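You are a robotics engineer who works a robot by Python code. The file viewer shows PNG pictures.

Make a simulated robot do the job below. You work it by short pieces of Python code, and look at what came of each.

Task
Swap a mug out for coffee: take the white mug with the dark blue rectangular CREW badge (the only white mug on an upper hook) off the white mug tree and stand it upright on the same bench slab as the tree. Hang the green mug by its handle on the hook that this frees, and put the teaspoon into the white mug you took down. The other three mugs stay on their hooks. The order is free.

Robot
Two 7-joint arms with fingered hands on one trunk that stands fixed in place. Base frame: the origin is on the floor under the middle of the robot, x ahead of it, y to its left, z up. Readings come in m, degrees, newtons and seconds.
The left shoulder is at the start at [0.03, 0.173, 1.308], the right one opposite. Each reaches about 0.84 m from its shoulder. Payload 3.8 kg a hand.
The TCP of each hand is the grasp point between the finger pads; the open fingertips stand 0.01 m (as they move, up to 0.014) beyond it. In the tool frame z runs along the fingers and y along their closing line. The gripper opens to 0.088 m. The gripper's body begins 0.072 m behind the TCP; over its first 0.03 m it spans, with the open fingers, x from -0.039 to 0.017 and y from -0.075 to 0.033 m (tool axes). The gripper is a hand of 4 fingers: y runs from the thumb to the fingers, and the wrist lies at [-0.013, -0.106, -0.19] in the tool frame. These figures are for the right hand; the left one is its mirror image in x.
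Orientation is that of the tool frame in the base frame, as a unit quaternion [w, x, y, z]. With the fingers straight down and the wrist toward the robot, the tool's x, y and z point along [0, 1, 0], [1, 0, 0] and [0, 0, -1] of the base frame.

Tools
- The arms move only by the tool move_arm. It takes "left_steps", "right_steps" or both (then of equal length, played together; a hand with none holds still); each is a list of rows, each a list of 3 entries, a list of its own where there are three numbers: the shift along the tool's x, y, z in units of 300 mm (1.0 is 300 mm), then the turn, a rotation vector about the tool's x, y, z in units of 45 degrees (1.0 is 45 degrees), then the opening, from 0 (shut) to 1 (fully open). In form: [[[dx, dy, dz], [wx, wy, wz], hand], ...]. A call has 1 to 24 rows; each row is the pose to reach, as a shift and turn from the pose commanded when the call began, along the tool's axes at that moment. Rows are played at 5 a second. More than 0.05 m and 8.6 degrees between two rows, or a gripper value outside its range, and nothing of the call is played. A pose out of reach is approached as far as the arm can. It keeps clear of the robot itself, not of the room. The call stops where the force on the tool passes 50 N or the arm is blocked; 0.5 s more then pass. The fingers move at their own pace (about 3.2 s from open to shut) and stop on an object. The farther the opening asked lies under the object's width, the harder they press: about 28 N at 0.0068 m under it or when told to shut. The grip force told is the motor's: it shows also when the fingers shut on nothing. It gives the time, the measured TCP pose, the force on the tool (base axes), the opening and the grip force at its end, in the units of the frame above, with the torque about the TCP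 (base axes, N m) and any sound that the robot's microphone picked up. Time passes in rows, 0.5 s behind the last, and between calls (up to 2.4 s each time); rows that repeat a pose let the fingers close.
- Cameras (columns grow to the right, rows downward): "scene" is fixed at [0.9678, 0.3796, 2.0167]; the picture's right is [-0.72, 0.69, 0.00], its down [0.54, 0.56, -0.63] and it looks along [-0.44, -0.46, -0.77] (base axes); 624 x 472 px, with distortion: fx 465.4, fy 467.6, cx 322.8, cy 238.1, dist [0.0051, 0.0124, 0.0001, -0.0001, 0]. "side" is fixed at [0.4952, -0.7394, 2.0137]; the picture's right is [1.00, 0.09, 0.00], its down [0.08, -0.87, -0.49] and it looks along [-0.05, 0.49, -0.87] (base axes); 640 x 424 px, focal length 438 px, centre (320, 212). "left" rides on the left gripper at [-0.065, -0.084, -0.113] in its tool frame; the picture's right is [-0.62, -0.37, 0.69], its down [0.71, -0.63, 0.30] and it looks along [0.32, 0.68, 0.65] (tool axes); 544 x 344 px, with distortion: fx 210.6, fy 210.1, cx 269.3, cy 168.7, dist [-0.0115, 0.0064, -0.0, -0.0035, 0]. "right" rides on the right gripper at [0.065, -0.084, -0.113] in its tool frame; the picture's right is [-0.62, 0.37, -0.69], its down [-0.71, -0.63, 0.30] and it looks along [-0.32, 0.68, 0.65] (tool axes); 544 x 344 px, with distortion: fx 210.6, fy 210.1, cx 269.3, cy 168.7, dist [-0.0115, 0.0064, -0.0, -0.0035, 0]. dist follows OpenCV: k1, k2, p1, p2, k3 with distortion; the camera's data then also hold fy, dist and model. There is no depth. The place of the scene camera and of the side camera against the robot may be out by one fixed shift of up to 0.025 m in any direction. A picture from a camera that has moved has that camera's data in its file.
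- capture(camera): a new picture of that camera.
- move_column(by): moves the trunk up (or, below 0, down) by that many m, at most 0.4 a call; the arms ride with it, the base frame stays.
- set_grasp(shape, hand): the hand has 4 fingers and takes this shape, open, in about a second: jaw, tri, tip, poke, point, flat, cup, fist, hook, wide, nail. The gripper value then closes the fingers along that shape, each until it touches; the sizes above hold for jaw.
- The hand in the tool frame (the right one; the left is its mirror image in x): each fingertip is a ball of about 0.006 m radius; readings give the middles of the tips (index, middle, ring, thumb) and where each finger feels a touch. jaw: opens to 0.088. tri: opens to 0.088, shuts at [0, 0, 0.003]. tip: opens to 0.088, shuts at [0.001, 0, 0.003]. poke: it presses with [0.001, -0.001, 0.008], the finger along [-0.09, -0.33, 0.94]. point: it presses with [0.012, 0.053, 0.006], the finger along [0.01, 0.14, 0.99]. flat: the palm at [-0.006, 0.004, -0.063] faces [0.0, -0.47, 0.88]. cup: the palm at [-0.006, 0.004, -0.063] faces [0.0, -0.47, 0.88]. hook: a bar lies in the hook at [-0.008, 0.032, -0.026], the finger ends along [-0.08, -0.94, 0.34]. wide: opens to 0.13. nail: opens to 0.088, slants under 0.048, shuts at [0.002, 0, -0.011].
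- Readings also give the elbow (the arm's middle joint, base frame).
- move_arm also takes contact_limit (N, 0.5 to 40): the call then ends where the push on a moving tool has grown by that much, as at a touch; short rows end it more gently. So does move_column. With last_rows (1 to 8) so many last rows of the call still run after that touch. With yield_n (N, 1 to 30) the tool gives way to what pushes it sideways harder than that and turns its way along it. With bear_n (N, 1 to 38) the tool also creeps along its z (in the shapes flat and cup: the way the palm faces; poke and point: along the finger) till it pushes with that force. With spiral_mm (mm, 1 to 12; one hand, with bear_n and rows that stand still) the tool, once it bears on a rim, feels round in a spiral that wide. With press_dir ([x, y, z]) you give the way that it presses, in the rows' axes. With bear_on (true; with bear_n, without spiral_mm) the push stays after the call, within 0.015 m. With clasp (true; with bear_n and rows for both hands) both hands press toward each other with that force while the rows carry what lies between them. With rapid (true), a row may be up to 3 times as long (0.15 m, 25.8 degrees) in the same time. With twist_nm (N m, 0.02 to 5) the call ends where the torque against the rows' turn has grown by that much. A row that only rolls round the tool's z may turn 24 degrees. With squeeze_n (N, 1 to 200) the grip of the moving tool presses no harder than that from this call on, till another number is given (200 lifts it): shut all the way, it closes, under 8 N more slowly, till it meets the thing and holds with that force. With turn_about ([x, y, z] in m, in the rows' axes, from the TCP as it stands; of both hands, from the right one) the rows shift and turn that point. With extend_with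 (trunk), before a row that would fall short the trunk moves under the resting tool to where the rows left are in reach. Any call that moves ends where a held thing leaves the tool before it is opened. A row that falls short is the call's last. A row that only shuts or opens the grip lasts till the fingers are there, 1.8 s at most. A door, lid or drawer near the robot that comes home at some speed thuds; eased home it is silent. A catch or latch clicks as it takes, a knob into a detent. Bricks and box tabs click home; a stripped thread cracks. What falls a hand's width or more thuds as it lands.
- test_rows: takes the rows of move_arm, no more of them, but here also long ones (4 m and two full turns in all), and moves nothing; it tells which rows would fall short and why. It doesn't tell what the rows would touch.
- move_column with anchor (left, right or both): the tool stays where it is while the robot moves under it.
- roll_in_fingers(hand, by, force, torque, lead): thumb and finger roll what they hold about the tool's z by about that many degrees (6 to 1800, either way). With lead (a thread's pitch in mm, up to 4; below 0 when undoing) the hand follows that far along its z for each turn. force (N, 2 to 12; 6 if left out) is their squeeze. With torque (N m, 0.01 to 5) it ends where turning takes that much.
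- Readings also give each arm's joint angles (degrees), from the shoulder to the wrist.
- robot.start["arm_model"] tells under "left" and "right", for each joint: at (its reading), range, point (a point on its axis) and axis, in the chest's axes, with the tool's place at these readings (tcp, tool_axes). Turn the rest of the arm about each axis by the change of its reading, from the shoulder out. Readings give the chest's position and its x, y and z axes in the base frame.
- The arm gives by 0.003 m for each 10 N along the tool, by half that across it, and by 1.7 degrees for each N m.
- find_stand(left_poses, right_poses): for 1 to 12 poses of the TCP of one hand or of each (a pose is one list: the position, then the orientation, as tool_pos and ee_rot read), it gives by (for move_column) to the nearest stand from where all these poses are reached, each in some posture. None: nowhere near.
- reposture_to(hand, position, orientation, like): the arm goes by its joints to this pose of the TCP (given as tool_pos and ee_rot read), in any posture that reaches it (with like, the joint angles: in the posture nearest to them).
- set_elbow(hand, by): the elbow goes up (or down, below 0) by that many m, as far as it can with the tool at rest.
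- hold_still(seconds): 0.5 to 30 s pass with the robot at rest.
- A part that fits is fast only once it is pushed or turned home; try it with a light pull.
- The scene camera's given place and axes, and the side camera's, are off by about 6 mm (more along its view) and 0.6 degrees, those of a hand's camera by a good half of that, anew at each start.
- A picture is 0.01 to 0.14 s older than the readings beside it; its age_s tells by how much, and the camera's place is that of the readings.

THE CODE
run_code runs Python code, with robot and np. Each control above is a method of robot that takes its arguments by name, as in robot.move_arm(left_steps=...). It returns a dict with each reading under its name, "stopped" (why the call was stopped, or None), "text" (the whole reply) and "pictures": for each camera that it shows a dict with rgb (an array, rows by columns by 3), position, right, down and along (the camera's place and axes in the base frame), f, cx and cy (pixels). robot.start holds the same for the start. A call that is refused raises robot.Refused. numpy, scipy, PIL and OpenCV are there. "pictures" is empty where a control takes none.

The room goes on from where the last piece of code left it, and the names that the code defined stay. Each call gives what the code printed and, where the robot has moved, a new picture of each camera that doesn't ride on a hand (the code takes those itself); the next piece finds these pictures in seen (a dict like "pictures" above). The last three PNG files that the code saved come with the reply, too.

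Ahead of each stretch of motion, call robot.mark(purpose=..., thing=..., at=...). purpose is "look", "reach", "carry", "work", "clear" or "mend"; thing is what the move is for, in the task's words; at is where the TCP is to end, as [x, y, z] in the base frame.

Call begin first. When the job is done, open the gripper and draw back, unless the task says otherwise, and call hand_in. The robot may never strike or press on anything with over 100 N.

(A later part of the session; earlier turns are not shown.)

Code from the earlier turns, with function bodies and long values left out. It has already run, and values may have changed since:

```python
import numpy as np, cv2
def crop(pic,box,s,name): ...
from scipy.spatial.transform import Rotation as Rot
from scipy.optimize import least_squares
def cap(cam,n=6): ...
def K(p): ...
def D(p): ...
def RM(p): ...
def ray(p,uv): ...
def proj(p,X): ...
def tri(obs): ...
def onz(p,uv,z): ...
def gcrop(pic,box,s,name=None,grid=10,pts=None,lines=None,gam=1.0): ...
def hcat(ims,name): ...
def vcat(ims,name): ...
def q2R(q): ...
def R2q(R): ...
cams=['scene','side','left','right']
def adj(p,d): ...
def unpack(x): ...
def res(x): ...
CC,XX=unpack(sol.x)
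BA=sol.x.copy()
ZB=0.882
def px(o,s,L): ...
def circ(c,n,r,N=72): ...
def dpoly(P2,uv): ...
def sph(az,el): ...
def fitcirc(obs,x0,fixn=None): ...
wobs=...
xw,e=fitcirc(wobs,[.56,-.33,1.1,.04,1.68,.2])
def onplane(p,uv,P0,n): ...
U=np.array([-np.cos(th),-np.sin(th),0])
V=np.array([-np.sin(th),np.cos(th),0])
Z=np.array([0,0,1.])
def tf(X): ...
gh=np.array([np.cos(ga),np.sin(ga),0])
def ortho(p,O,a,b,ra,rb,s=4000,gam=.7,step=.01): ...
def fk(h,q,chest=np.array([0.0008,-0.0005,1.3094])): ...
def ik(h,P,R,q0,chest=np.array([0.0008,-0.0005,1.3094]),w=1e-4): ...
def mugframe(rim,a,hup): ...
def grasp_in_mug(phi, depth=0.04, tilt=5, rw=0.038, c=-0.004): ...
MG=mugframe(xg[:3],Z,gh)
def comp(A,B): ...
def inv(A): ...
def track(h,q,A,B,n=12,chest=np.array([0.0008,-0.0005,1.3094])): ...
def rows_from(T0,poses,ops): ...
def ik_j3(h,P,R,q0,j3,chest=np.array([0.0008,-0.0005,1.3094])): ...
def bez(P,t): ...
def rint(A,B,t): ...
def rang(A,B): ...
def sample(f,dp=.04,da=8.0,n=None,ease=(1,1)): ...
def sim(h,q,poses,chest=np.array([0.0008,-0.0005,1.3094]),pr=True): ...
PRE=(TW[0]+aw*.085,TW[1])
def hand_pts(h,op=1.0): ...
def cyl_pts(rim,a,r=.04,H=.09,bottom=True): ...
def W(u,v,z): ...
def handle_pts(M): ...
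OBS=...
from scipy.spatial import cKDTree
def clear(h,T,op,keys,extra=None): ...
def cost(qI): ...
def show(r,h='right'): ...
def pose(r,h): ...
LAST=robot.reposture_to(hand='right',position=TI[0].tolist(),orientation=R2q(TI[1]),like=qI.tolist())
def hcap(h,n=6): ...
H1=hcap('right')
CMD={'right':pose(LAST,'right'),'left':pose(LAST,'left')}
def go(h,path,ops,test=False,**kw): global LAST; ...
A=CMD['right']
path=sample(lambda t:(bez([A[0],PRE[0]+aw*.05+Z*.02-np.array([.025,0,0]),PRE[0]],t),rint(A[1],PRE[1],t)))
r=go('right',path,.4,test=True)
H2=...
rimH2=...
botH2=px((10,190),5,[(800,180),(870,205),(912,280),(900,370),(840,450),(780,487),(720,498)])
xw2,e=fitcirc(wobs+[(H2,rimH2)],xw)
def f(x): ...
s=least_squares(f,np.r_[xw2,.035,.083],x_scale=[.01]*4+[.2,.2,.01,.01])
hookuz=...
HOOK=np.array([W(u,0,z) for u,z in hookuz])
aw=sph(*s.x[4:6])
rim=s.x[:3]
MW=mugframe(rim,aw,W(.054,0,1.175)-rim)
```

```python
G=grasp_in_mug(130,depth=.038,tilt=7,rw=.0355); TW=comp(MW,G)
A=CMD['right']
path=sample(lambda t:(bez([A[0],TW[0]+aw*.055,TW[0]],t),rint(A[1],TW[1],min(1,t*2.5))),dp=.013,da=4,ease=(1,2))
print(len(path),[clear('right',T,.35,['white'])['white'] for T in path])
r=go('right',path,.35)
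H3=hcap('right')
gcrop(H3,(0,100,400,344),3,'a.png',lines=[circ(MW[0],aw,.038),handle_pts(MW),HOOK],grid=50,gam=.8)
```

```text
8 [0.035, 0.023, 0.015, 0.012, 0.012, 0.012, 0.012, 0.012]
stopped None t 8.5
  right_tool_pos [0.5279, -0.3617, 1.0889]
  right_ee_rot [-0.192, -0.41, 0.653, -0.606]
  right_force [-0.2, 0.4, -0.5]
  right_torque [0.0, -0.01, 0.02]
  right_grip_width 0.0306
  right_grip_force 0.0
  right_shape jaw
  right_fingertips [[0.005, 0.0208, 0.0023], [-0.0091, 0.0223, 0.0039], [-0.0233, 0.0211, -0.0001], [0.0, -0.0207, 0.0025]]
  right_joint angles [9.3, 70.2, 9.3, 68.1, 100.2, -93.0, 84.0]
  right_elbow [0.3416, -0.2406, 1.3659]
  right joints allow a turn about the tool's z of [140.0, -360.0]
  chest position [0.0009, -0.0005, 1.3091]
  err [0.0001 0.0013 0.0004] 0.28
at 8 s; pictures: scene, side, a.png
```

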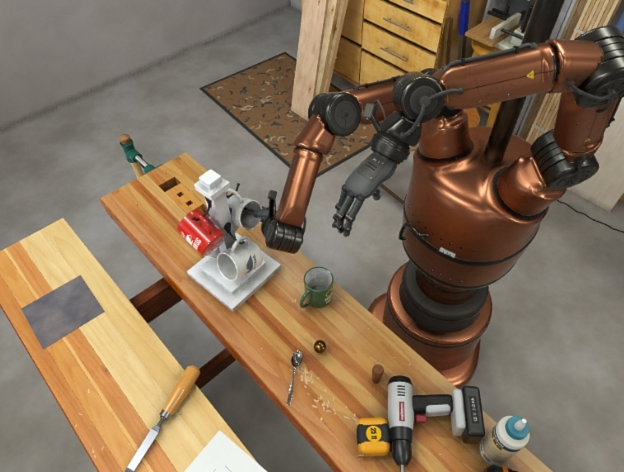

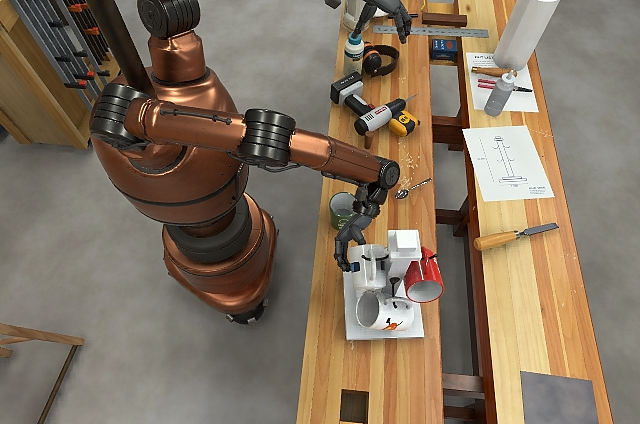

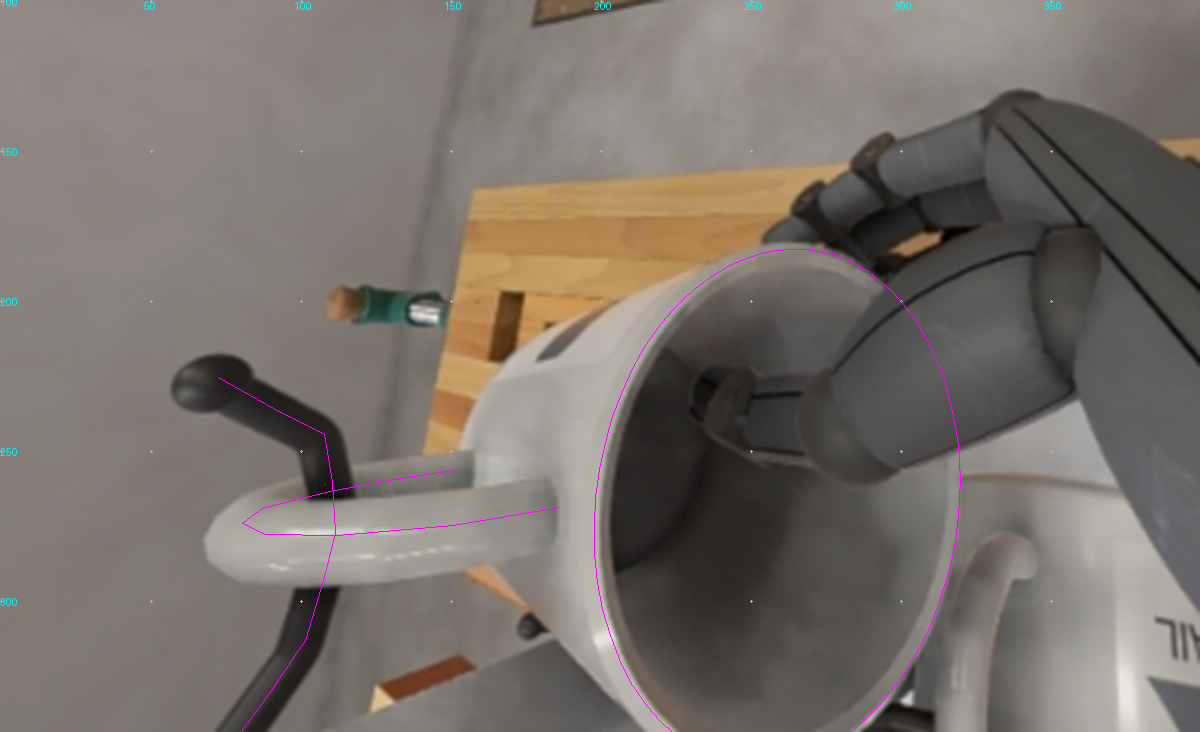

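```python
r=go('right',[CMD['right']],0.0)
H4=hcap('right')
gcrop(H4,(0,100,400,344),3,'a.png',lines=[circ(MW[0],aw,.038),handle_pts(MW),HOOK],grid=50,gam=.8)
```

```text
stopped None t 10.6
  right_tool_pos [0.5268, -0.3623, 1.0891]
  right_ee_rot [-0.193, -0.411, 0.654, -0.605]
  right_force [-3.6, -0.1, 0.1]
  right_mean force [-1.01, -0.11, -0.31]
  right_torque [0.0, 0.04, -0.07]
  right_grip_width 0.0
  right_grip_force 27.8
  right_shape jaw
  right_fingertips [[0.0052, 0.0028, 0.0041], [-0.0092, 0.0061, 0.0017], [-0.0231, 0.0023, -0.0001], [-0.0014, -0.0044, 0.0021]]
  right_touch [[0.0047, 0.0007, 0.0047], [-0.0075, 0.003, 0.0036], [-0.0209, 0.0, 0.0002], [-0.0001, -0.0027, 0.002]]
  right_joint angles [9.3, 70.2, 9.3, 68.1, 100.2, -93.1, 84.1]
  right_elbow [0.3416, -0.2406, 1.3659]
  right joints allow a turn about the tool's z of [140.0, -360.0]
  chest position [0.0008, -0.0006, 1.3091]
  err [-0.001   0.0007  0.0006] 0.35
at 11 s; pictures: scene, side, a.png
```

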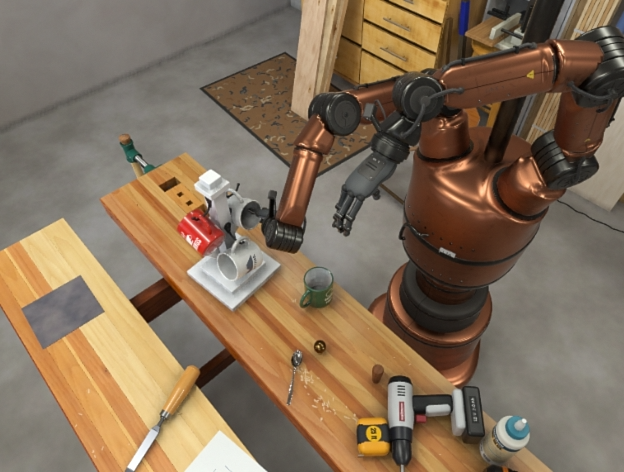

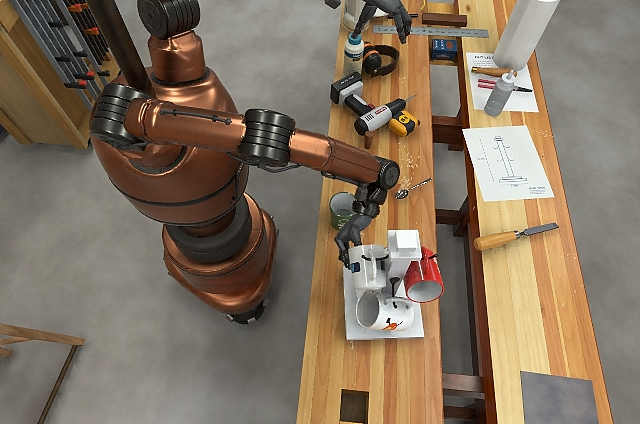

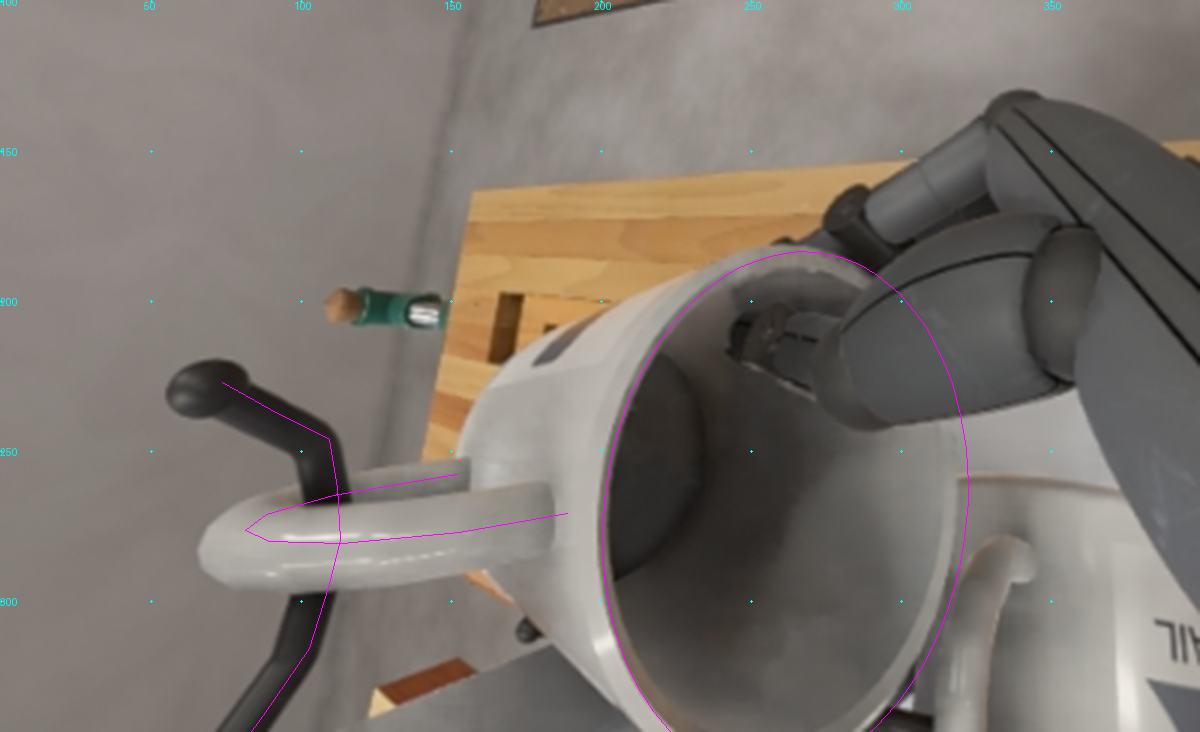

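```python
WPOS=np.array([.507,.025,ZB])
MWput=mugframe(WPOS+Z*.09,Z,gh); TWput=comp(MWput,G)
robot.mark(purpose='carry',thing='white CREW mug',at=TWput[0].tolist())
A=CMD['right']; T_hang0=A
path=[(A[0]+U*u+V*v+Z*z,A[1]) for u,v,z in [(.001,.0005,.003),(.003,.0015,.008),(.006,.0025,.012)]]
r=go('right',path,0.0)
H5=hcap('right'); Gw=comp(inv(MW),T_hang0); M=comp(pose(r,'right'),inv(Gw))
gcrop(H5,(0,100,400,344),3,'a.png',lines=[circ(M[0],M[1][:,2],.038),handle_pts(M),HOOK],grid=50,gam=.8)
```

```text
stopped None t 11.7
  right_tool_pos [0.5216, -0.3602, 1.0999]
  right_ee_rot [-0.193, -0.411, 0.654, -0.605]
  right_force [0.0, -1.0, -2.0]
  right_torque [0.1, 0.12, 0.02]
  right_grip_width 0.0
  right_grip_force 28.1
  right_shape jaw
  right_fingertips [[0.0052, 0.0028, 0.0041], [-0.0084, 0.0057, 0.0032], [-0.0231, 0.0023, -0.0001], [-0.0011, -0.0059, 0.0021]]
  right_touch [[0.0052, -0.0005, 0.0038], [-0.0073, 0.0027, 0.0034], [-0.021, 0.0008, -0.0002], [-0.0003, -0.0019, 0.0018]]
  right_joint angles [10.1, 67.8, 11.3, 71.5, 99.4, -94.4, 85.1]
  right_elbow [0.3346, -0.2484, 1.3778]
  right joints allow a turn about the tool's z of [140.0, -360.0]
  chest position [0.0013, -0.0006, 1.3091]
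  err [ 0.0001  0.001  -0.0006] 0.35
at 12 s; pictures: scene, side, a.png
```

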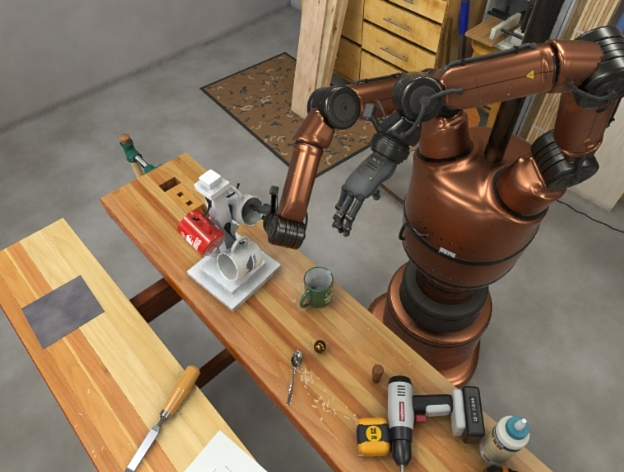

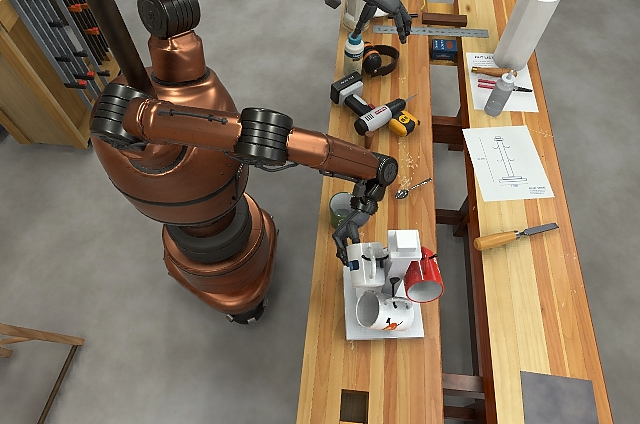

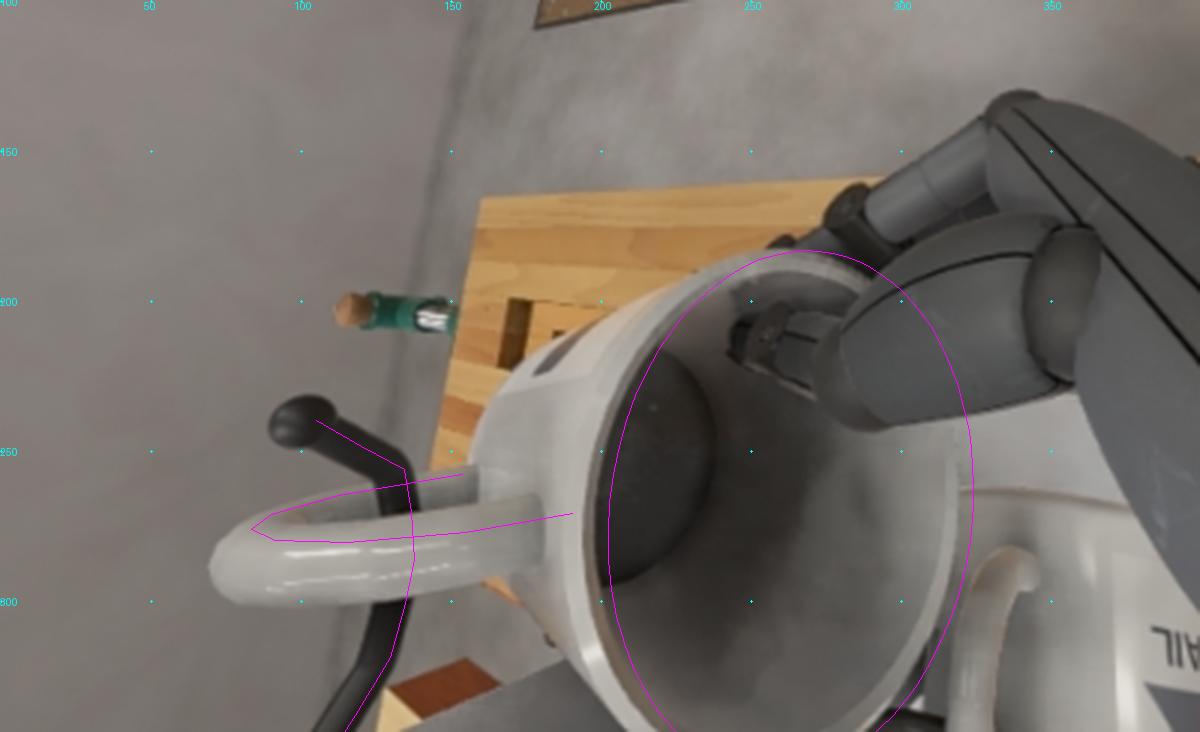

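```python
S5={c:hcap(c,3) for c in ['scene','side']}
gcrop(H5,(50,170,340,344),5,'a.png',gam=.7)
gcrop(H3,(50,170,340,344),5,'b.png',gam=.7)
Ls=[circ(M[0],M[1][:,2],.038),circ(M[0]-.087*M[1][:,2],M[1][:,2],.035),handle_pts(M),HOOK]
hcat([gcrop(S5['scene'],(210,170,280,240),10,lines=Ls),gcrop(S5['side'],(335,230,405,300),10,lines=Ls)],'c.png')
```

```text
at 12 s; pictures: a.png, b.png, c.png
```

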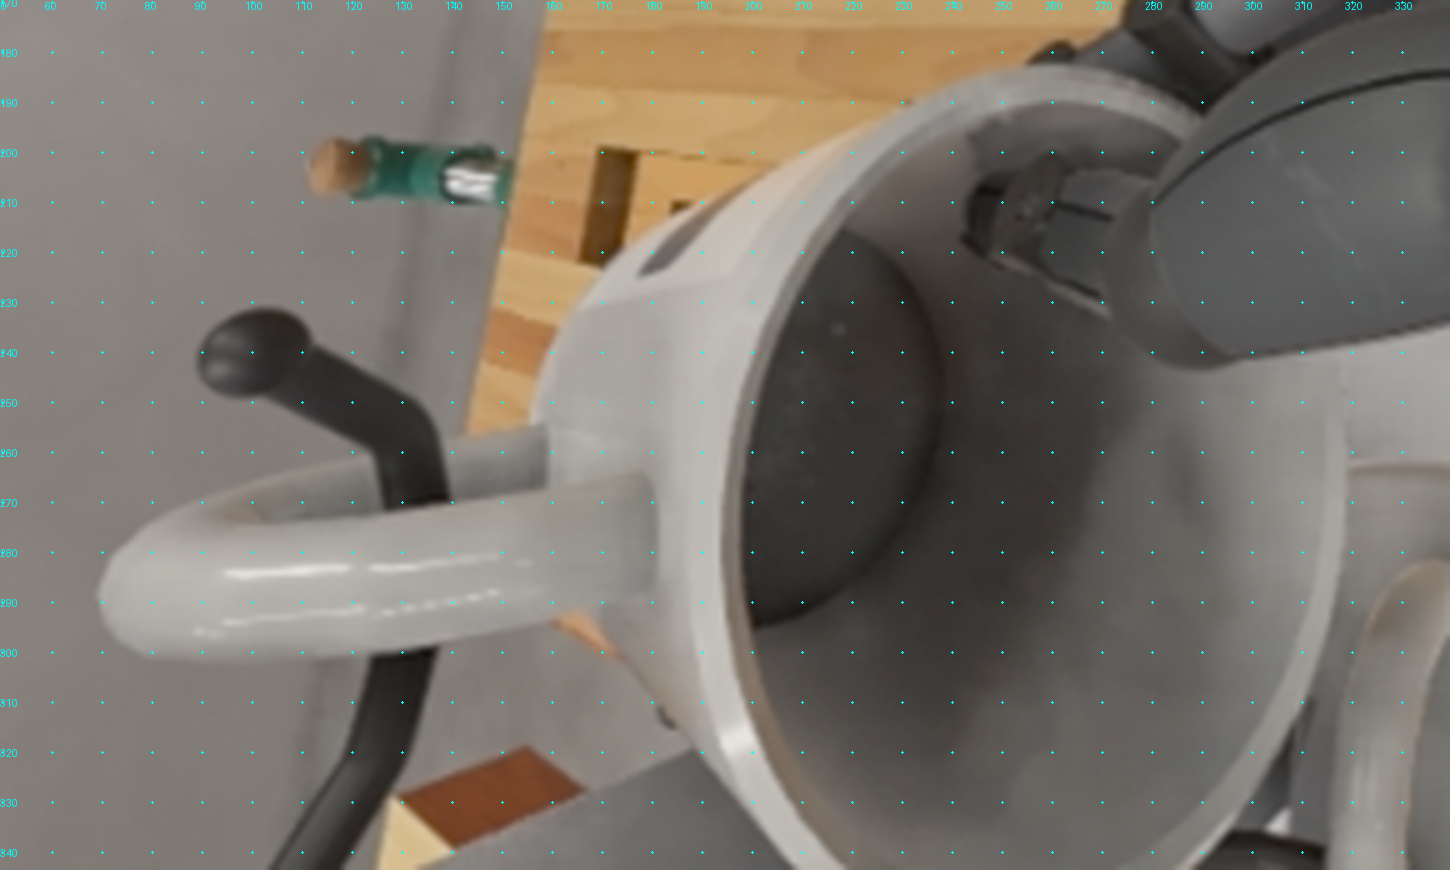

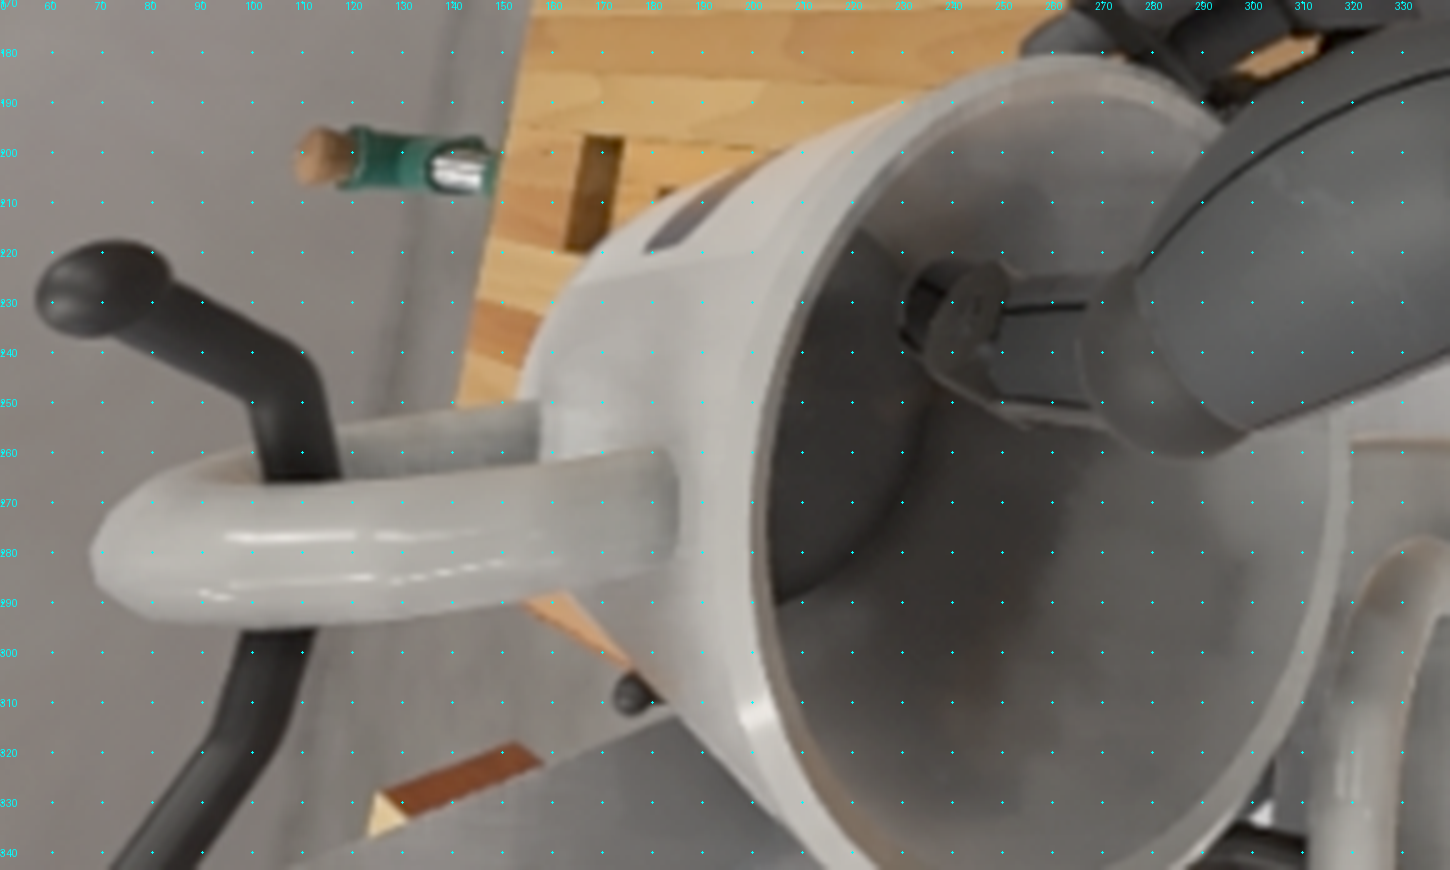

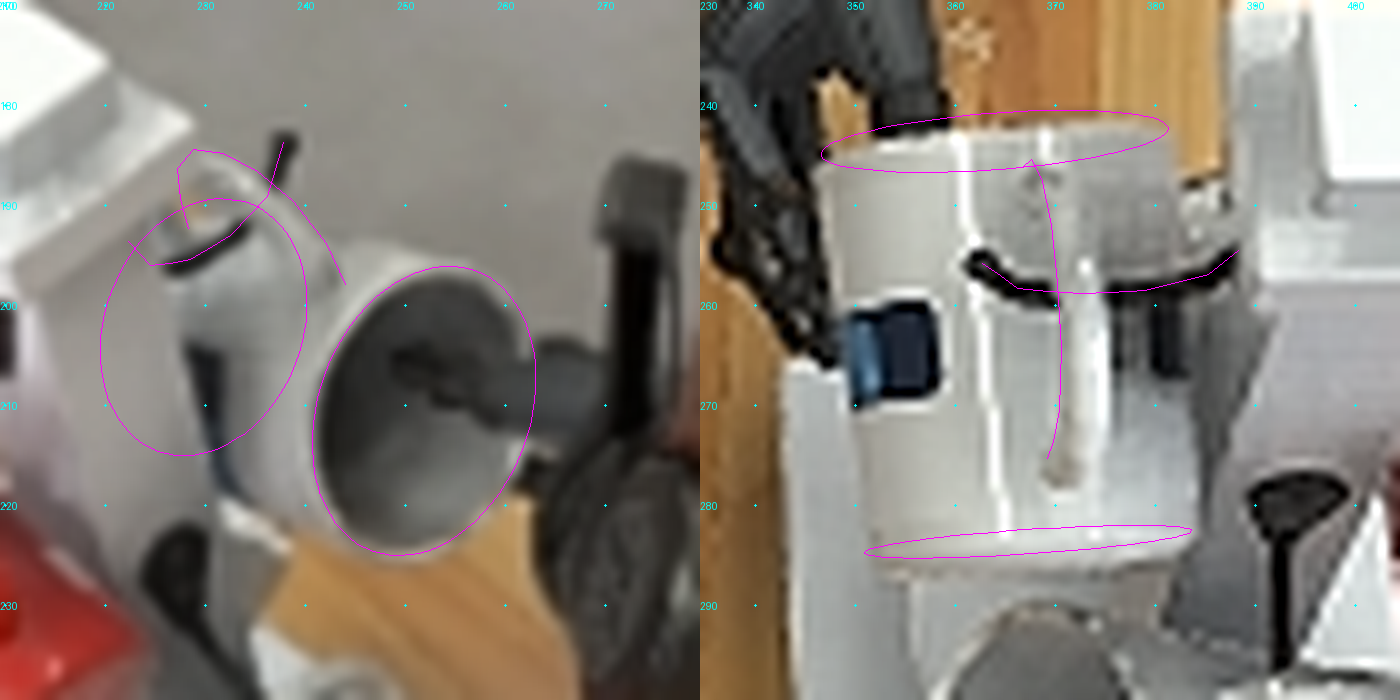

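```python
def fitmug(p,rimL,botL,att,apex,M0,r=.0379,rb=.0305,db=.0838):
    def mk(x): return M0[0]+x[:3],M0[1]@Rot.from_rotvec(x[3:]).as_matrix()
    def f(x):
        M=mk(x); a=M[1][:,2]; h=M[1][:,0]; c1=proj(p,circ(M[0],a,r,144)); c2=proj(p,circ(M[0]-a*db,a,rb,144))
        o=[dpoly(c1,np.array(uv)) for uv in rimL]+[dpoly(c2,np.array(uv)) for uv in botL]
        for uv in [att,apex]:
            if uv is None: continue
            d=ray(p,uv); X=p['position']+d*((M[0]+h*(.039 if uv is att else .072)-a*(.012 if uv is att else .028)-p['position'])@d)
            o.append((X-M[0])@M[1][:,1]/.0004)
        return o
    s=least_squares(f,np.zeros(6),x_scale=[.01]*3+[.2]*3); print(np.round(s.fun,1)); return mk(s.x)
o=(50,170)
M3=fitmug(H3,px(o,5,[(738,520),(750,380),(795,270),(870,170),(970,100),(1075,72),(1170,92),(1337,450),(1325,600),(1275,740),(1190,855),(758,715),(840,850)]),px(o,5,[(860,230),(930,390),(895,505),(830,578),(780,603)]),*px(o,5,[(680,510),(90,555)]),MW)
M5=fitmug(H5,px(o,5,[(708,520),(720,380),(770,275),(850,180),(950,110),(1050,82),(1140,92),(1335,450),(1325,600),(1280,740),(1200,850),(735,737),(810,855)]),px(o,5,[(850,232),(915,290),(943,390),(915,500),(845,590),(760,626)]),*px(o,5,[(657,535),(98,595)]),M)
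for Mx in [MW,M3,M5]:
    print(tf(Mx[0]),np.round(Mx[1].T@np.column_stack([U,V,Z]),3).tolist(),'hole',tf(Mx[0]+Mx[1]@[.052,0,-.041]))
tipobs=[(H2,px((10,190),5,[(254,277)])[0]),(H3,px(o,5,[(104,288)])[0]),(H5,px(o,5,[(254,353)])[0])]
for p,uv in tipobs: print(tf(onplane(p,uv,W(0,0,0),V)))
X,e=tri(tipobs+[(CC['side'],(362.6,256)),(CC['scene'],(237.9,183.8)),(H1,(256,286.6))]); print(tf(X),e)
```

```text
[ 1.   1.   0.7  0.   0.7  0.2  1.   1.6  0.6  0.2  0.8  0.1  0.6  0.3
  0.2  0.3  0.3  0.3  1.7 -0.9]
[ 0.9  1.7  0.8  0.7  0.8  0.2  1.3  1.6  0.7  0.6  0.7  0.1  0.7  0.2
  0.3  0.2  0.3  0.5  0.1  1.7 -0.9]
[0.0574 0.0493 1.1173] [[-0.03, -0.263, 0.964], [-0.999, 0.048, -0.018], [0.042, 0.964, 0.264]] hole [ 0.0541 -0.0039  1.1566]
[0.0567 0.0485 1.1173] [[-0.025, -0.27, 0.963], [-0.999, 0.047, -0.013], [0.041, 0.962, 0.271]] hole [ 0.0537 -0.005   1.1563]
[0.0622 0.0479 1.13  ] [[-0.061, -0.311, 0.948], [-0.996, 0.074, -0.039], [0.058, 0.948, 0.314]] hole [ 0.0567 -0.0071  1.1664]
[0.0733 0.     1.1837]
[ 0.073  -0.      1.1838]
[0.0736 0.     1.1849]
[ 7.3400e-02 -4.0000e-04  1.1839e+00] [array([-0.6, -0.1]), array([-0.4, -1. ]), array([2.5, 0.3]), array([ 0.4, -0.1]), array([-0.3, -0.3]), array([0.2, 0.6])]
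at 12 s; pictures: none, as the robot has not moved
```

```python
hookuz=np.array([(.0225,1.188),(.027,1.176),(.039,1.169),(.052,1.1675),(.0655,1.171),(.0734,1.1839)])
def dens(P,n=6): return np.vstack([np.linspace(a,b,n,endpoint=False) for a,b in zip(P[:-1],P[1:])]+[P[-1:]])
HOOK=dens(np.array([W(u,0,z) for u,z in hookuz])); HR=np.full(len(HOOK),.0026); HR[-1]=.0037; OBS['hook']=HOOK
HOLE=np.array([.052,0,-.041])
def hookclear(M):
    Xm=(HOOK-M[0])@M[1]; rad=np.hypot(Xm[:,0],Xm[:,1]); body=(rad-(.0398+.05*Xm[:,2])-HR).min()
    hd=(cKDTree(dens(handle_pts(M))).query(HOOK)[0]-HR-.005).min()
    P=(OBS['post']-M[0])@M[1]; m=(P[:,2]<0)&(P[:,2]>-.09); post=(np.hypot(P[m,0],P[m,1])-(.0398+.05*P[m,2])).min() if m.any() else 1
    return round(float(body),4),round(float(hd),4),round(float(post),4)
def mug_at(u,v,z,R): return W(u,v,z)-R@HOLE,R
def rollR(R,deg): return Rot.from_rotvec(V*np.radians(deg)).as_matrix()@R   # + : handle toward the post
for roll in [0,10,20]:
    R=rollR(M5[1],roll)
    print(roll,[(u,)+max((min(hookclear(mug_at(u,0,z,R))[:2]),round(float(z),4)) for z in np.arange(1.16,1.2,.001)) for u in [.057,.062,.067,.072,.077,.082,.09]])
Gw=comp(inv(M5),pose(LAST,'right'))
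th_path=[comp(mug_at(u,v,z,rollR(M5[1],ro)),Gw) for u,v,z,ro in [(.059,-.004,1.168,1.5),(.063,-.001,1.171,4),(.068,0,1.176,7),(.074,0,1.181,9),(.083,0,1.185,10),(.096,.002,1.187,10)]]
for T in th_path: print(hookclear(comp(T,inv(Gw))))
TWput=comp(mugframe(WPOS+Z*.09,Z,gh),Gw); Tab=(TWput[0]+Z*.03,TWput[1])
Ma=comp(th_path[-1],inv(Gw)); Mb=comp(Tab,inv(Gw)); CM=np.array([0,0,-.045])
ca=Ma[0]+Ma[1]@CM; cb=Mb[0]+Mb[1]@CM
def carry(t):
    R=rint(Ma[1],Mb[1],np.clip((t-.04)/.85,0,1)); c=bez([ca,ca+U*.05+V*.03,[.47,-.15,1.09],cb+Z*.16+np.array([0,.0,0]),cb+Z*.08,cb],t); return comp((c-R@CM,R),Gw)
cpath=sample(carry,dp=.04,da=8,n=18,ease=(1,2))
mugpts=(cyl_pts([0,0,0],Z)[::3]-Gw[0])@Gw[1]; mugpts=np.vstack([mugpts,(handle_pts((np.zeros(3),np.eye(3)))-Gw[0])@Gw[1]])
q=np.array(LAST['right_joint angles']); prev=CMD['right']
for T in th_path+cpath:
    q=sim('right',q,[T]); print('      ',round(np.linalg.norm(T[0]-prev[0]),3),round(rang(T[1],prev[1]),1),clear('right',T,0,['post','hook','trail','green','lhand'],mugpts)); prev=T
r=go('right',th_path+cpath,0,test=True)
```

```text
0 [(0.057, 0.0092, 1.17), (0.062, 0.0065, 1.174), (0.067, 0.0054, 1.177), (0.072, 0.0051, 1.179), (0.077, 0.0056, 1.179), (0.082, 0.0074, 1.18), (0.09, 0.012, 1.179)]
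10 [(0.057, 0.0115, 1.169), (0.062, 0.0086, 1.173), (0.067, 0.0066, 1.177), (0.072, 0.006, 1.179), (0.077, 0.0069, 1.181), (0.082, 0.0084, 1.182), (0.09, 0.0128, 1.183)]
20 [(0.057, 0.0109, 1.169), (0.062, 0.0104, 1.171), (0.067, 0.008, 1.176), (0.072, 0.0074, 1.18), (0.077, 0.0082, 1.183), (0.082, 0.0099, 1.185), (0.09, 0.0146, 1.188)]
(0.0109, 0.0071, 0.0058)
(0.0104, 0.0052, 0.0118)
(0.0076, 0.0051, 0.0194)
(0.0055, 0.0073, 0.027)
(0.0073, 0.0114, 0.0367)
(0.0155, 0.0187, 0.0498)
[ 0.517 -0.358  1.102] [ 10  68  11  72 100 -95  85] 0.0 0.0 [ 0.562 -0.166  1.195] [ 0.339 -0.248  1.377]
       0.006 1.6 {'post': 0.004, 'hook': 0.013, 'trail': 0.042, 'green': 0.147, 'lhand': 0.208}
[ 0.51  -0.355  1.107] [ 10  67  11  73 101 -97  83] 0.0 0.0 [ 0.559 -0.163  1.197] [ 0.338 -0.248  1.381]
       0.009 2.5 {'post': 0.01, 'hook': 0.012, 'trail': 0.046, 'green': 0.149, 'lhand': 0.205}
[ 0.502 -0.355  1.114] [ 10  66  11  75 102 -99  82] 0.0 0.0 [ 0.555 -0.162  1.2  ] [ 0.337 -0.249  1.386]
       0.011 3.0 {'post': 0.018, 'hook': 0.009, 'trail': 0.054, 'green': 0.155, 'lhand': 0.203}
[ 0.494 -0.356  1.121] [  10   65   11   77  102 -100   81] 0.0 0.0 [ 0.55  -0.163  1.204] [ 0.334 -0.252  1.392]
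       0.01 2.0 {'post': 0.025, 'hook': 0.009, 'trail': 0.063, 'green': 0.161, 'lhand': 0.201}
[ 0.484 -0.357  1.126] [  10   63   11   80  103 -100   82] 0.0 0.0 [ 0.542 -0.164  1.208] [ 0.331 -0.255  1.4  ]
       0.011 1.0 {'post': 0.035, 'hook': 0.008, 'trail': 0.073, 'green': 0.166, 'lhand': 0.201}
[ 0.471 -0.357  1.128] [  10   62   11   84  103 -100   84] 0.0 0.0 [ 0.528 -0.163  1.21 ] [ 0.327 -0.26   1.409]
       0.013 0.0 {'post': 0.048, 'hook': 0.016, 'trail': 0.082, 'green': 0.168, 'lhand': 0.201}
[ 0.459 -0.347  1.127] [ 10  60  12  88 104 -99  86] 0.0 0.0 [ 0.516 -0.154  1.21 ] [ 0.325 -0.26   1.416]
       0.015 1.0 {'post': 0.058, 'hook': 0.027, 'trail': 0.087, 'green': 0.166, 'lhand': 0.193}
[ 0.448 -0.33   1.127] [ 10  58  14  94 104 -98  84] 0.0 0.0 [ 0.495 -0.138  1.219] [ 0.319 -0.261  1.428]
       0.021 6.8 {'post': 0.063, 'hook': 0.033, 'trail': 0.085, 'green': 0.167, 'lhand': 0.174}
[ 0.441 -0.305  1.126] [  9  57  16  98 105 -97  81] 0.0 0.0 [ 0.48  -0.117  1.227] [ 0.317 -0.257  1.436]
       0.026 6.8 {'post': 0.066, 'hook': 0.046, 'trail': 0.075, 'green': 0.164, 'lhand': 0.154}
[ 0.438 -0.276  1.123] [  8  57  19 100 107 -97  78] 0.0 0.0 [ 0.469 -0.091  1.235] [ 0.318 -0.249  1.44 ]
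       0.03 6.8 {'post': 0.08, 'hook': 0.072, 'trail': 0.07, 'green': 0.144, 'lhand': 0.134}
[ 0.437 -0.243  1.121] [  6  58  22 101 108 -97  75] 0.0 0.0 [ 0.461 -0.063  1.242] [ 0.32  -0.239  1.44 ]
       0.033 6.8 {'post': 0.101, 'hook': 0.105, 'trail': 0.081, 'green': 0.117, 'lhand': 0.114}
[ 0.438 -0.209  1.117] [  4  59  24 100 110 -98  71] 0.0 0.0 [ 0.457 -0.036  1.248] [ 0.324 -0.226  1.438]
       0.034 6.6 {'post': 0.127, 'hook': 0.139, 'trail': 0.1, 'green': 0.089, 'lhand': 0.098}
[ 0.442 -0.175  1.114] [  2  61  27  98 111 -98  66] 0.0 0.0 [ 0.456 -0.009  1.254] [ 0.328 -0.213  1.433]
       0.034 6.6 {'post': 0.156, 'hook': 0.175, 'trail': 0.122, 'green': 0.075, 'lhand': 0.086}
[ 0.446 -0.142  1.109] [  0  63  29  96 112 -98  61] 0.0 0.0 [0.457 0.015 1.259] [ 0.332 -0.2    1.427]
       0.034 6.7 {'post': 0.187, 'hook': 0.211, 'trail': 0.139, 'green': 0.072, 'lhand': 0.078}
[ 0.452 -0.111  1.104] [ -1  65  31  92 113 -99  55] 0.0 0.0 [0.46  0.037 1.263] [ 0.336 -0.186  1.418]
       0.032 6.8 {'post': 0.218, 'hook': 0.247, 'trail': 0.158, 'green': 0.062, 'lhand': 0.076}
[ 0.458 -0.083  1.096] [ -3  68  33  89 113 -99  49] 0.0 0.0 [0.465 0.055 1.264] [ 0.339 -0.175  1.409]
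       0.029 6.8 {'post': 0.247, 'hook': 0.281, 'trail': 0.178, 'green': 0.064, 'lhand': 0.077}
[ 0.464 -0.06   1.087] [ -3  70  34  85 113 -98  43] 0.0 0.0 [0.472 0.069 1.263] [ 0.342 -0.165  1.398]
       0.026 6.8 {'post': 0.273, 'hook': 0.312, 'trail': 0.198, 'green': 0.066, 'lhand': 0.082}
[ 0.47  -0.041  1.076] [ -4  73  36  81 113 -98  36] 0.0 0.0 [0.48  0.077 1.259] [ 0.345 -0.159  1.387]
       0.023 6.8 {'post': 0.297, 'hook': 0.335, 'trail': 0.217, 'green': 0.063, 'lhand': 0.088}
[ 0.476 -0.026  1.062] [ -3  75  37  78 112 -97  28] 0.0 0.0 [0.489 0.08  1.251] [ 0.348 -0.154  1.374]
       0.021 6.8 {'post': 0.315, 'hook': 0.343, 'trail': 0.233, 'green': 0.063, 'lhand': 0.096}
[ 0.481 -0.017  1.045] [ -3  78  38  75 112 -96  21] 0.0 0.0 [0.498 0.078 1.24 ] [ 0.35  -0.153  1.36 ]
       0.02 6.8 {'post': 0.329, 'hook': 0.346, 'trail': 0.245, 'green': 0.067, 'lhand': 0.105}
[ 0.485 -0.012  1.026] [ -2  80  38  72 111 -94  13] 0.0 0.0 [0.508 0.073 1.226] [ 0.352 -0.154  1.345]
       0.02 6.8 {'post': 0.327, 'hook': 0.348, 'trail': 0.253, 'green': 0.074, 'lhand': 0.118}
[ 0.488 -0.009  1.002] [ -1  84  38  69 110 -93   7] 0.0 0.0 [0.516 0.067 1.204] [ 0.354 -0.153  1.326]
       0.025 5.0 {'post': 0.323, 'hook': 0.352, 'trail': 0.247, 'green': 0.071, 'lhand': 0.138}
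[ 0.489 -0.008  0.979] [ -1  86  37  66 109 -91   6] 0.0 0.0 [0.516 0.068 1.181] [ 0.354 -0.147  1.311]
       0.023 0.0 {'post': 0.324, 'hook': 0.36, 'trail': 0.245, 'green': 0.059, 'lhand': 0.16}
[ 0.489 -0.008  0.968] [ -1  88  37  65 108 -90   6] 0.0 0.0 [0.516 0.068 1.17 ] [ 0.353 -0.145  1.304]
       0.011 0.0 {'post': 0.324, 'hook': 0.364, 'trail': 0.244, 'green': 0.055, 'lhand': 0.171}
every row is in reach
right fingertips at the last pose, as now bent (base frame): [[0.489, -0.011, 0.966], [0.476, -0.006, 0.966], [0.466, 0.005, 0.968], [0.489, -0.001, 0.969]]
at 12 s; pictures: scene, side
```

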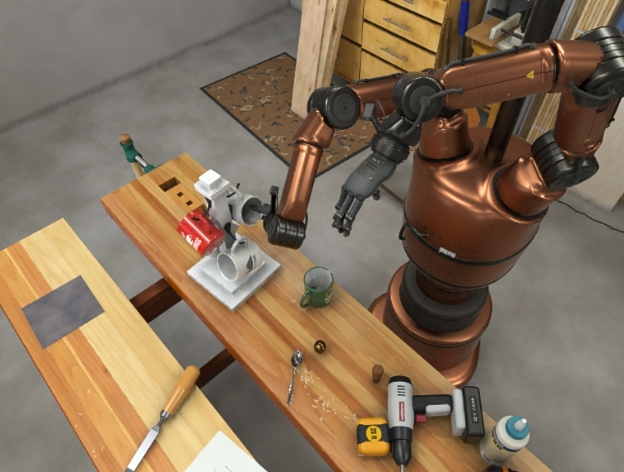

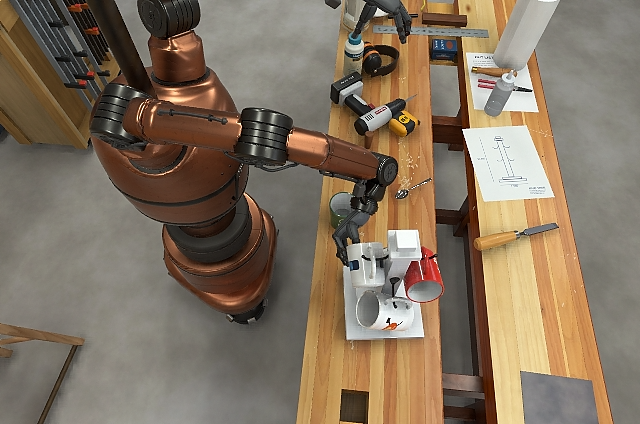

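```python
th_path=[comp(mug_at(u,v,z,rollR(M5[1],ro)),Gw) for u,v,z,ro in [(.059,-.004,1.170,1.5),(.063,-.001,1.1735,4),(.068,0,1.1775,7),(.074,0,1.181,9),(.083,0,1.184,10),(.096,.002,1.186,10)]]
r=go('right',th_path,0,contact_limit=6)
H6=hcap('right',4); gcrop(H6,(0,100,400,344),3,'a.png',lines=[HOOK],grid=50,gam=.8)
if r['stopped'] is None:
    Ma=comp(th_path[-1],inv(Gw)); ca=Ma[0]+Ma[1]@CM
    def carry(t):
        R=rint(Ma[1],Mb[1],np.clip((t-.04)/.85,0,1)); c=bez([ca,ca+U*.04+V*.03,[.48,-.15,1.075],cb+Z*.14,cb+Z*.07,cb],t); return comp((c-R@CM,R),Gw)
    cpath=sample(carry,dp=.04,da=8,n=19,ease=(2,2))
    print({k:min(clear('right',T,0,[k],mugpts)[k] for T in cpath) for k in ['post','hook','trail','green','lhand']})
    r=go('right',cpath,0)
    H7=hcap('right'); M=comp(pose(r,'right'),inv(Gw))
    gcrop(H7,(50,170,340,344),5,'b.png',gam=.7,lines=[circ(M[0],M[1][:,2],.038),circ(M[0]-M[1][:,2]*.0838,M[1][:,2],.0305),handle_pts(M)])
```

```text
stopped None t 14.5
  right_tool_pos [0.4678, -0.3555, 1.1274]
  right_ee_rot [-0.25, -0.461, 0.63, -0.573]
  right_force [-0.3, -1.2, -4.0]
  right_torque [0.06, 0.12, -0.01]
  right_grip_width 0.0
  right_grip_force 28.0
  right_shape jaw
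  right_fingertips [[0.0052, 0.0028, 0.0041], [-0.011, 0.0056, 0.0016], [-0.0241, 0.0039, 0.0004], [-0.0011, -0.0059, 0.0021]]
  right_touch [[0.0037, -0.0004, 0.0036], [-0.0099, 0.0026, 0.0028], [-0.0214, 0.0005, 0.0], [0.0003, -0.002, 0.0022]]
  right_joint angles [10.2, 61.0, 11.4, 84.9, 103.2, -99.1, 84.3]
  right_elbow [0.3252, -0.26, 1.4107]
  right joints allow a turn about the tool's z of [80.0, -360.0]
  chest position [0.0011, -0.0006, 1.3091]
  err [-0.0028  0.0012  0.0007] 0.37
{'post': 0.055, 'hook': 0.024, 'trail': 0.064, 'green': 0.049, 'lhand': 0.087}
stopped None t 19.2
  right_tool_pos [0.4879, -0.0057, 0.9702]
  right_ee_rot [-0.061, 0.95, -0.303, 0.045]
  right_force [0.9, 0.2, -3.5]
  right_torque [-0.05, 0.08, 0.0]
  right_grip_width 0.0
  right_grip_force 27.6
  right_shape jaw
  right_fingertips [[0.0052, 0.0028, 0.0041], [-0.008, 0.0063, 0.0015], [-0.0228, 0.0021, -0.0008], [0.0013, -0.0049, 0.0021]]
  right_touch [[0.0048, 0.0015, 0.0043], [-0.0063, 0.002, 0.0055], [-0.0206, -0.0013, 0.0014], [0.0018, -0.0026, 0.0024]]
  right_joint angles [-0.8, 86.8, 36.5, 66.5, 108.5, -90.0, 6.7]
  right_elbow [0.354, -0.1438, 1.311]
  right joints allow a turn about the tool's z of [200.0, -360.0]
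  chest position [0.0012, -0.0004, 1.3092]
  err [-0.0007  0.0023  0.0024] 0.26
at 19 s; pictures: scene, side, a.png, b.png
```

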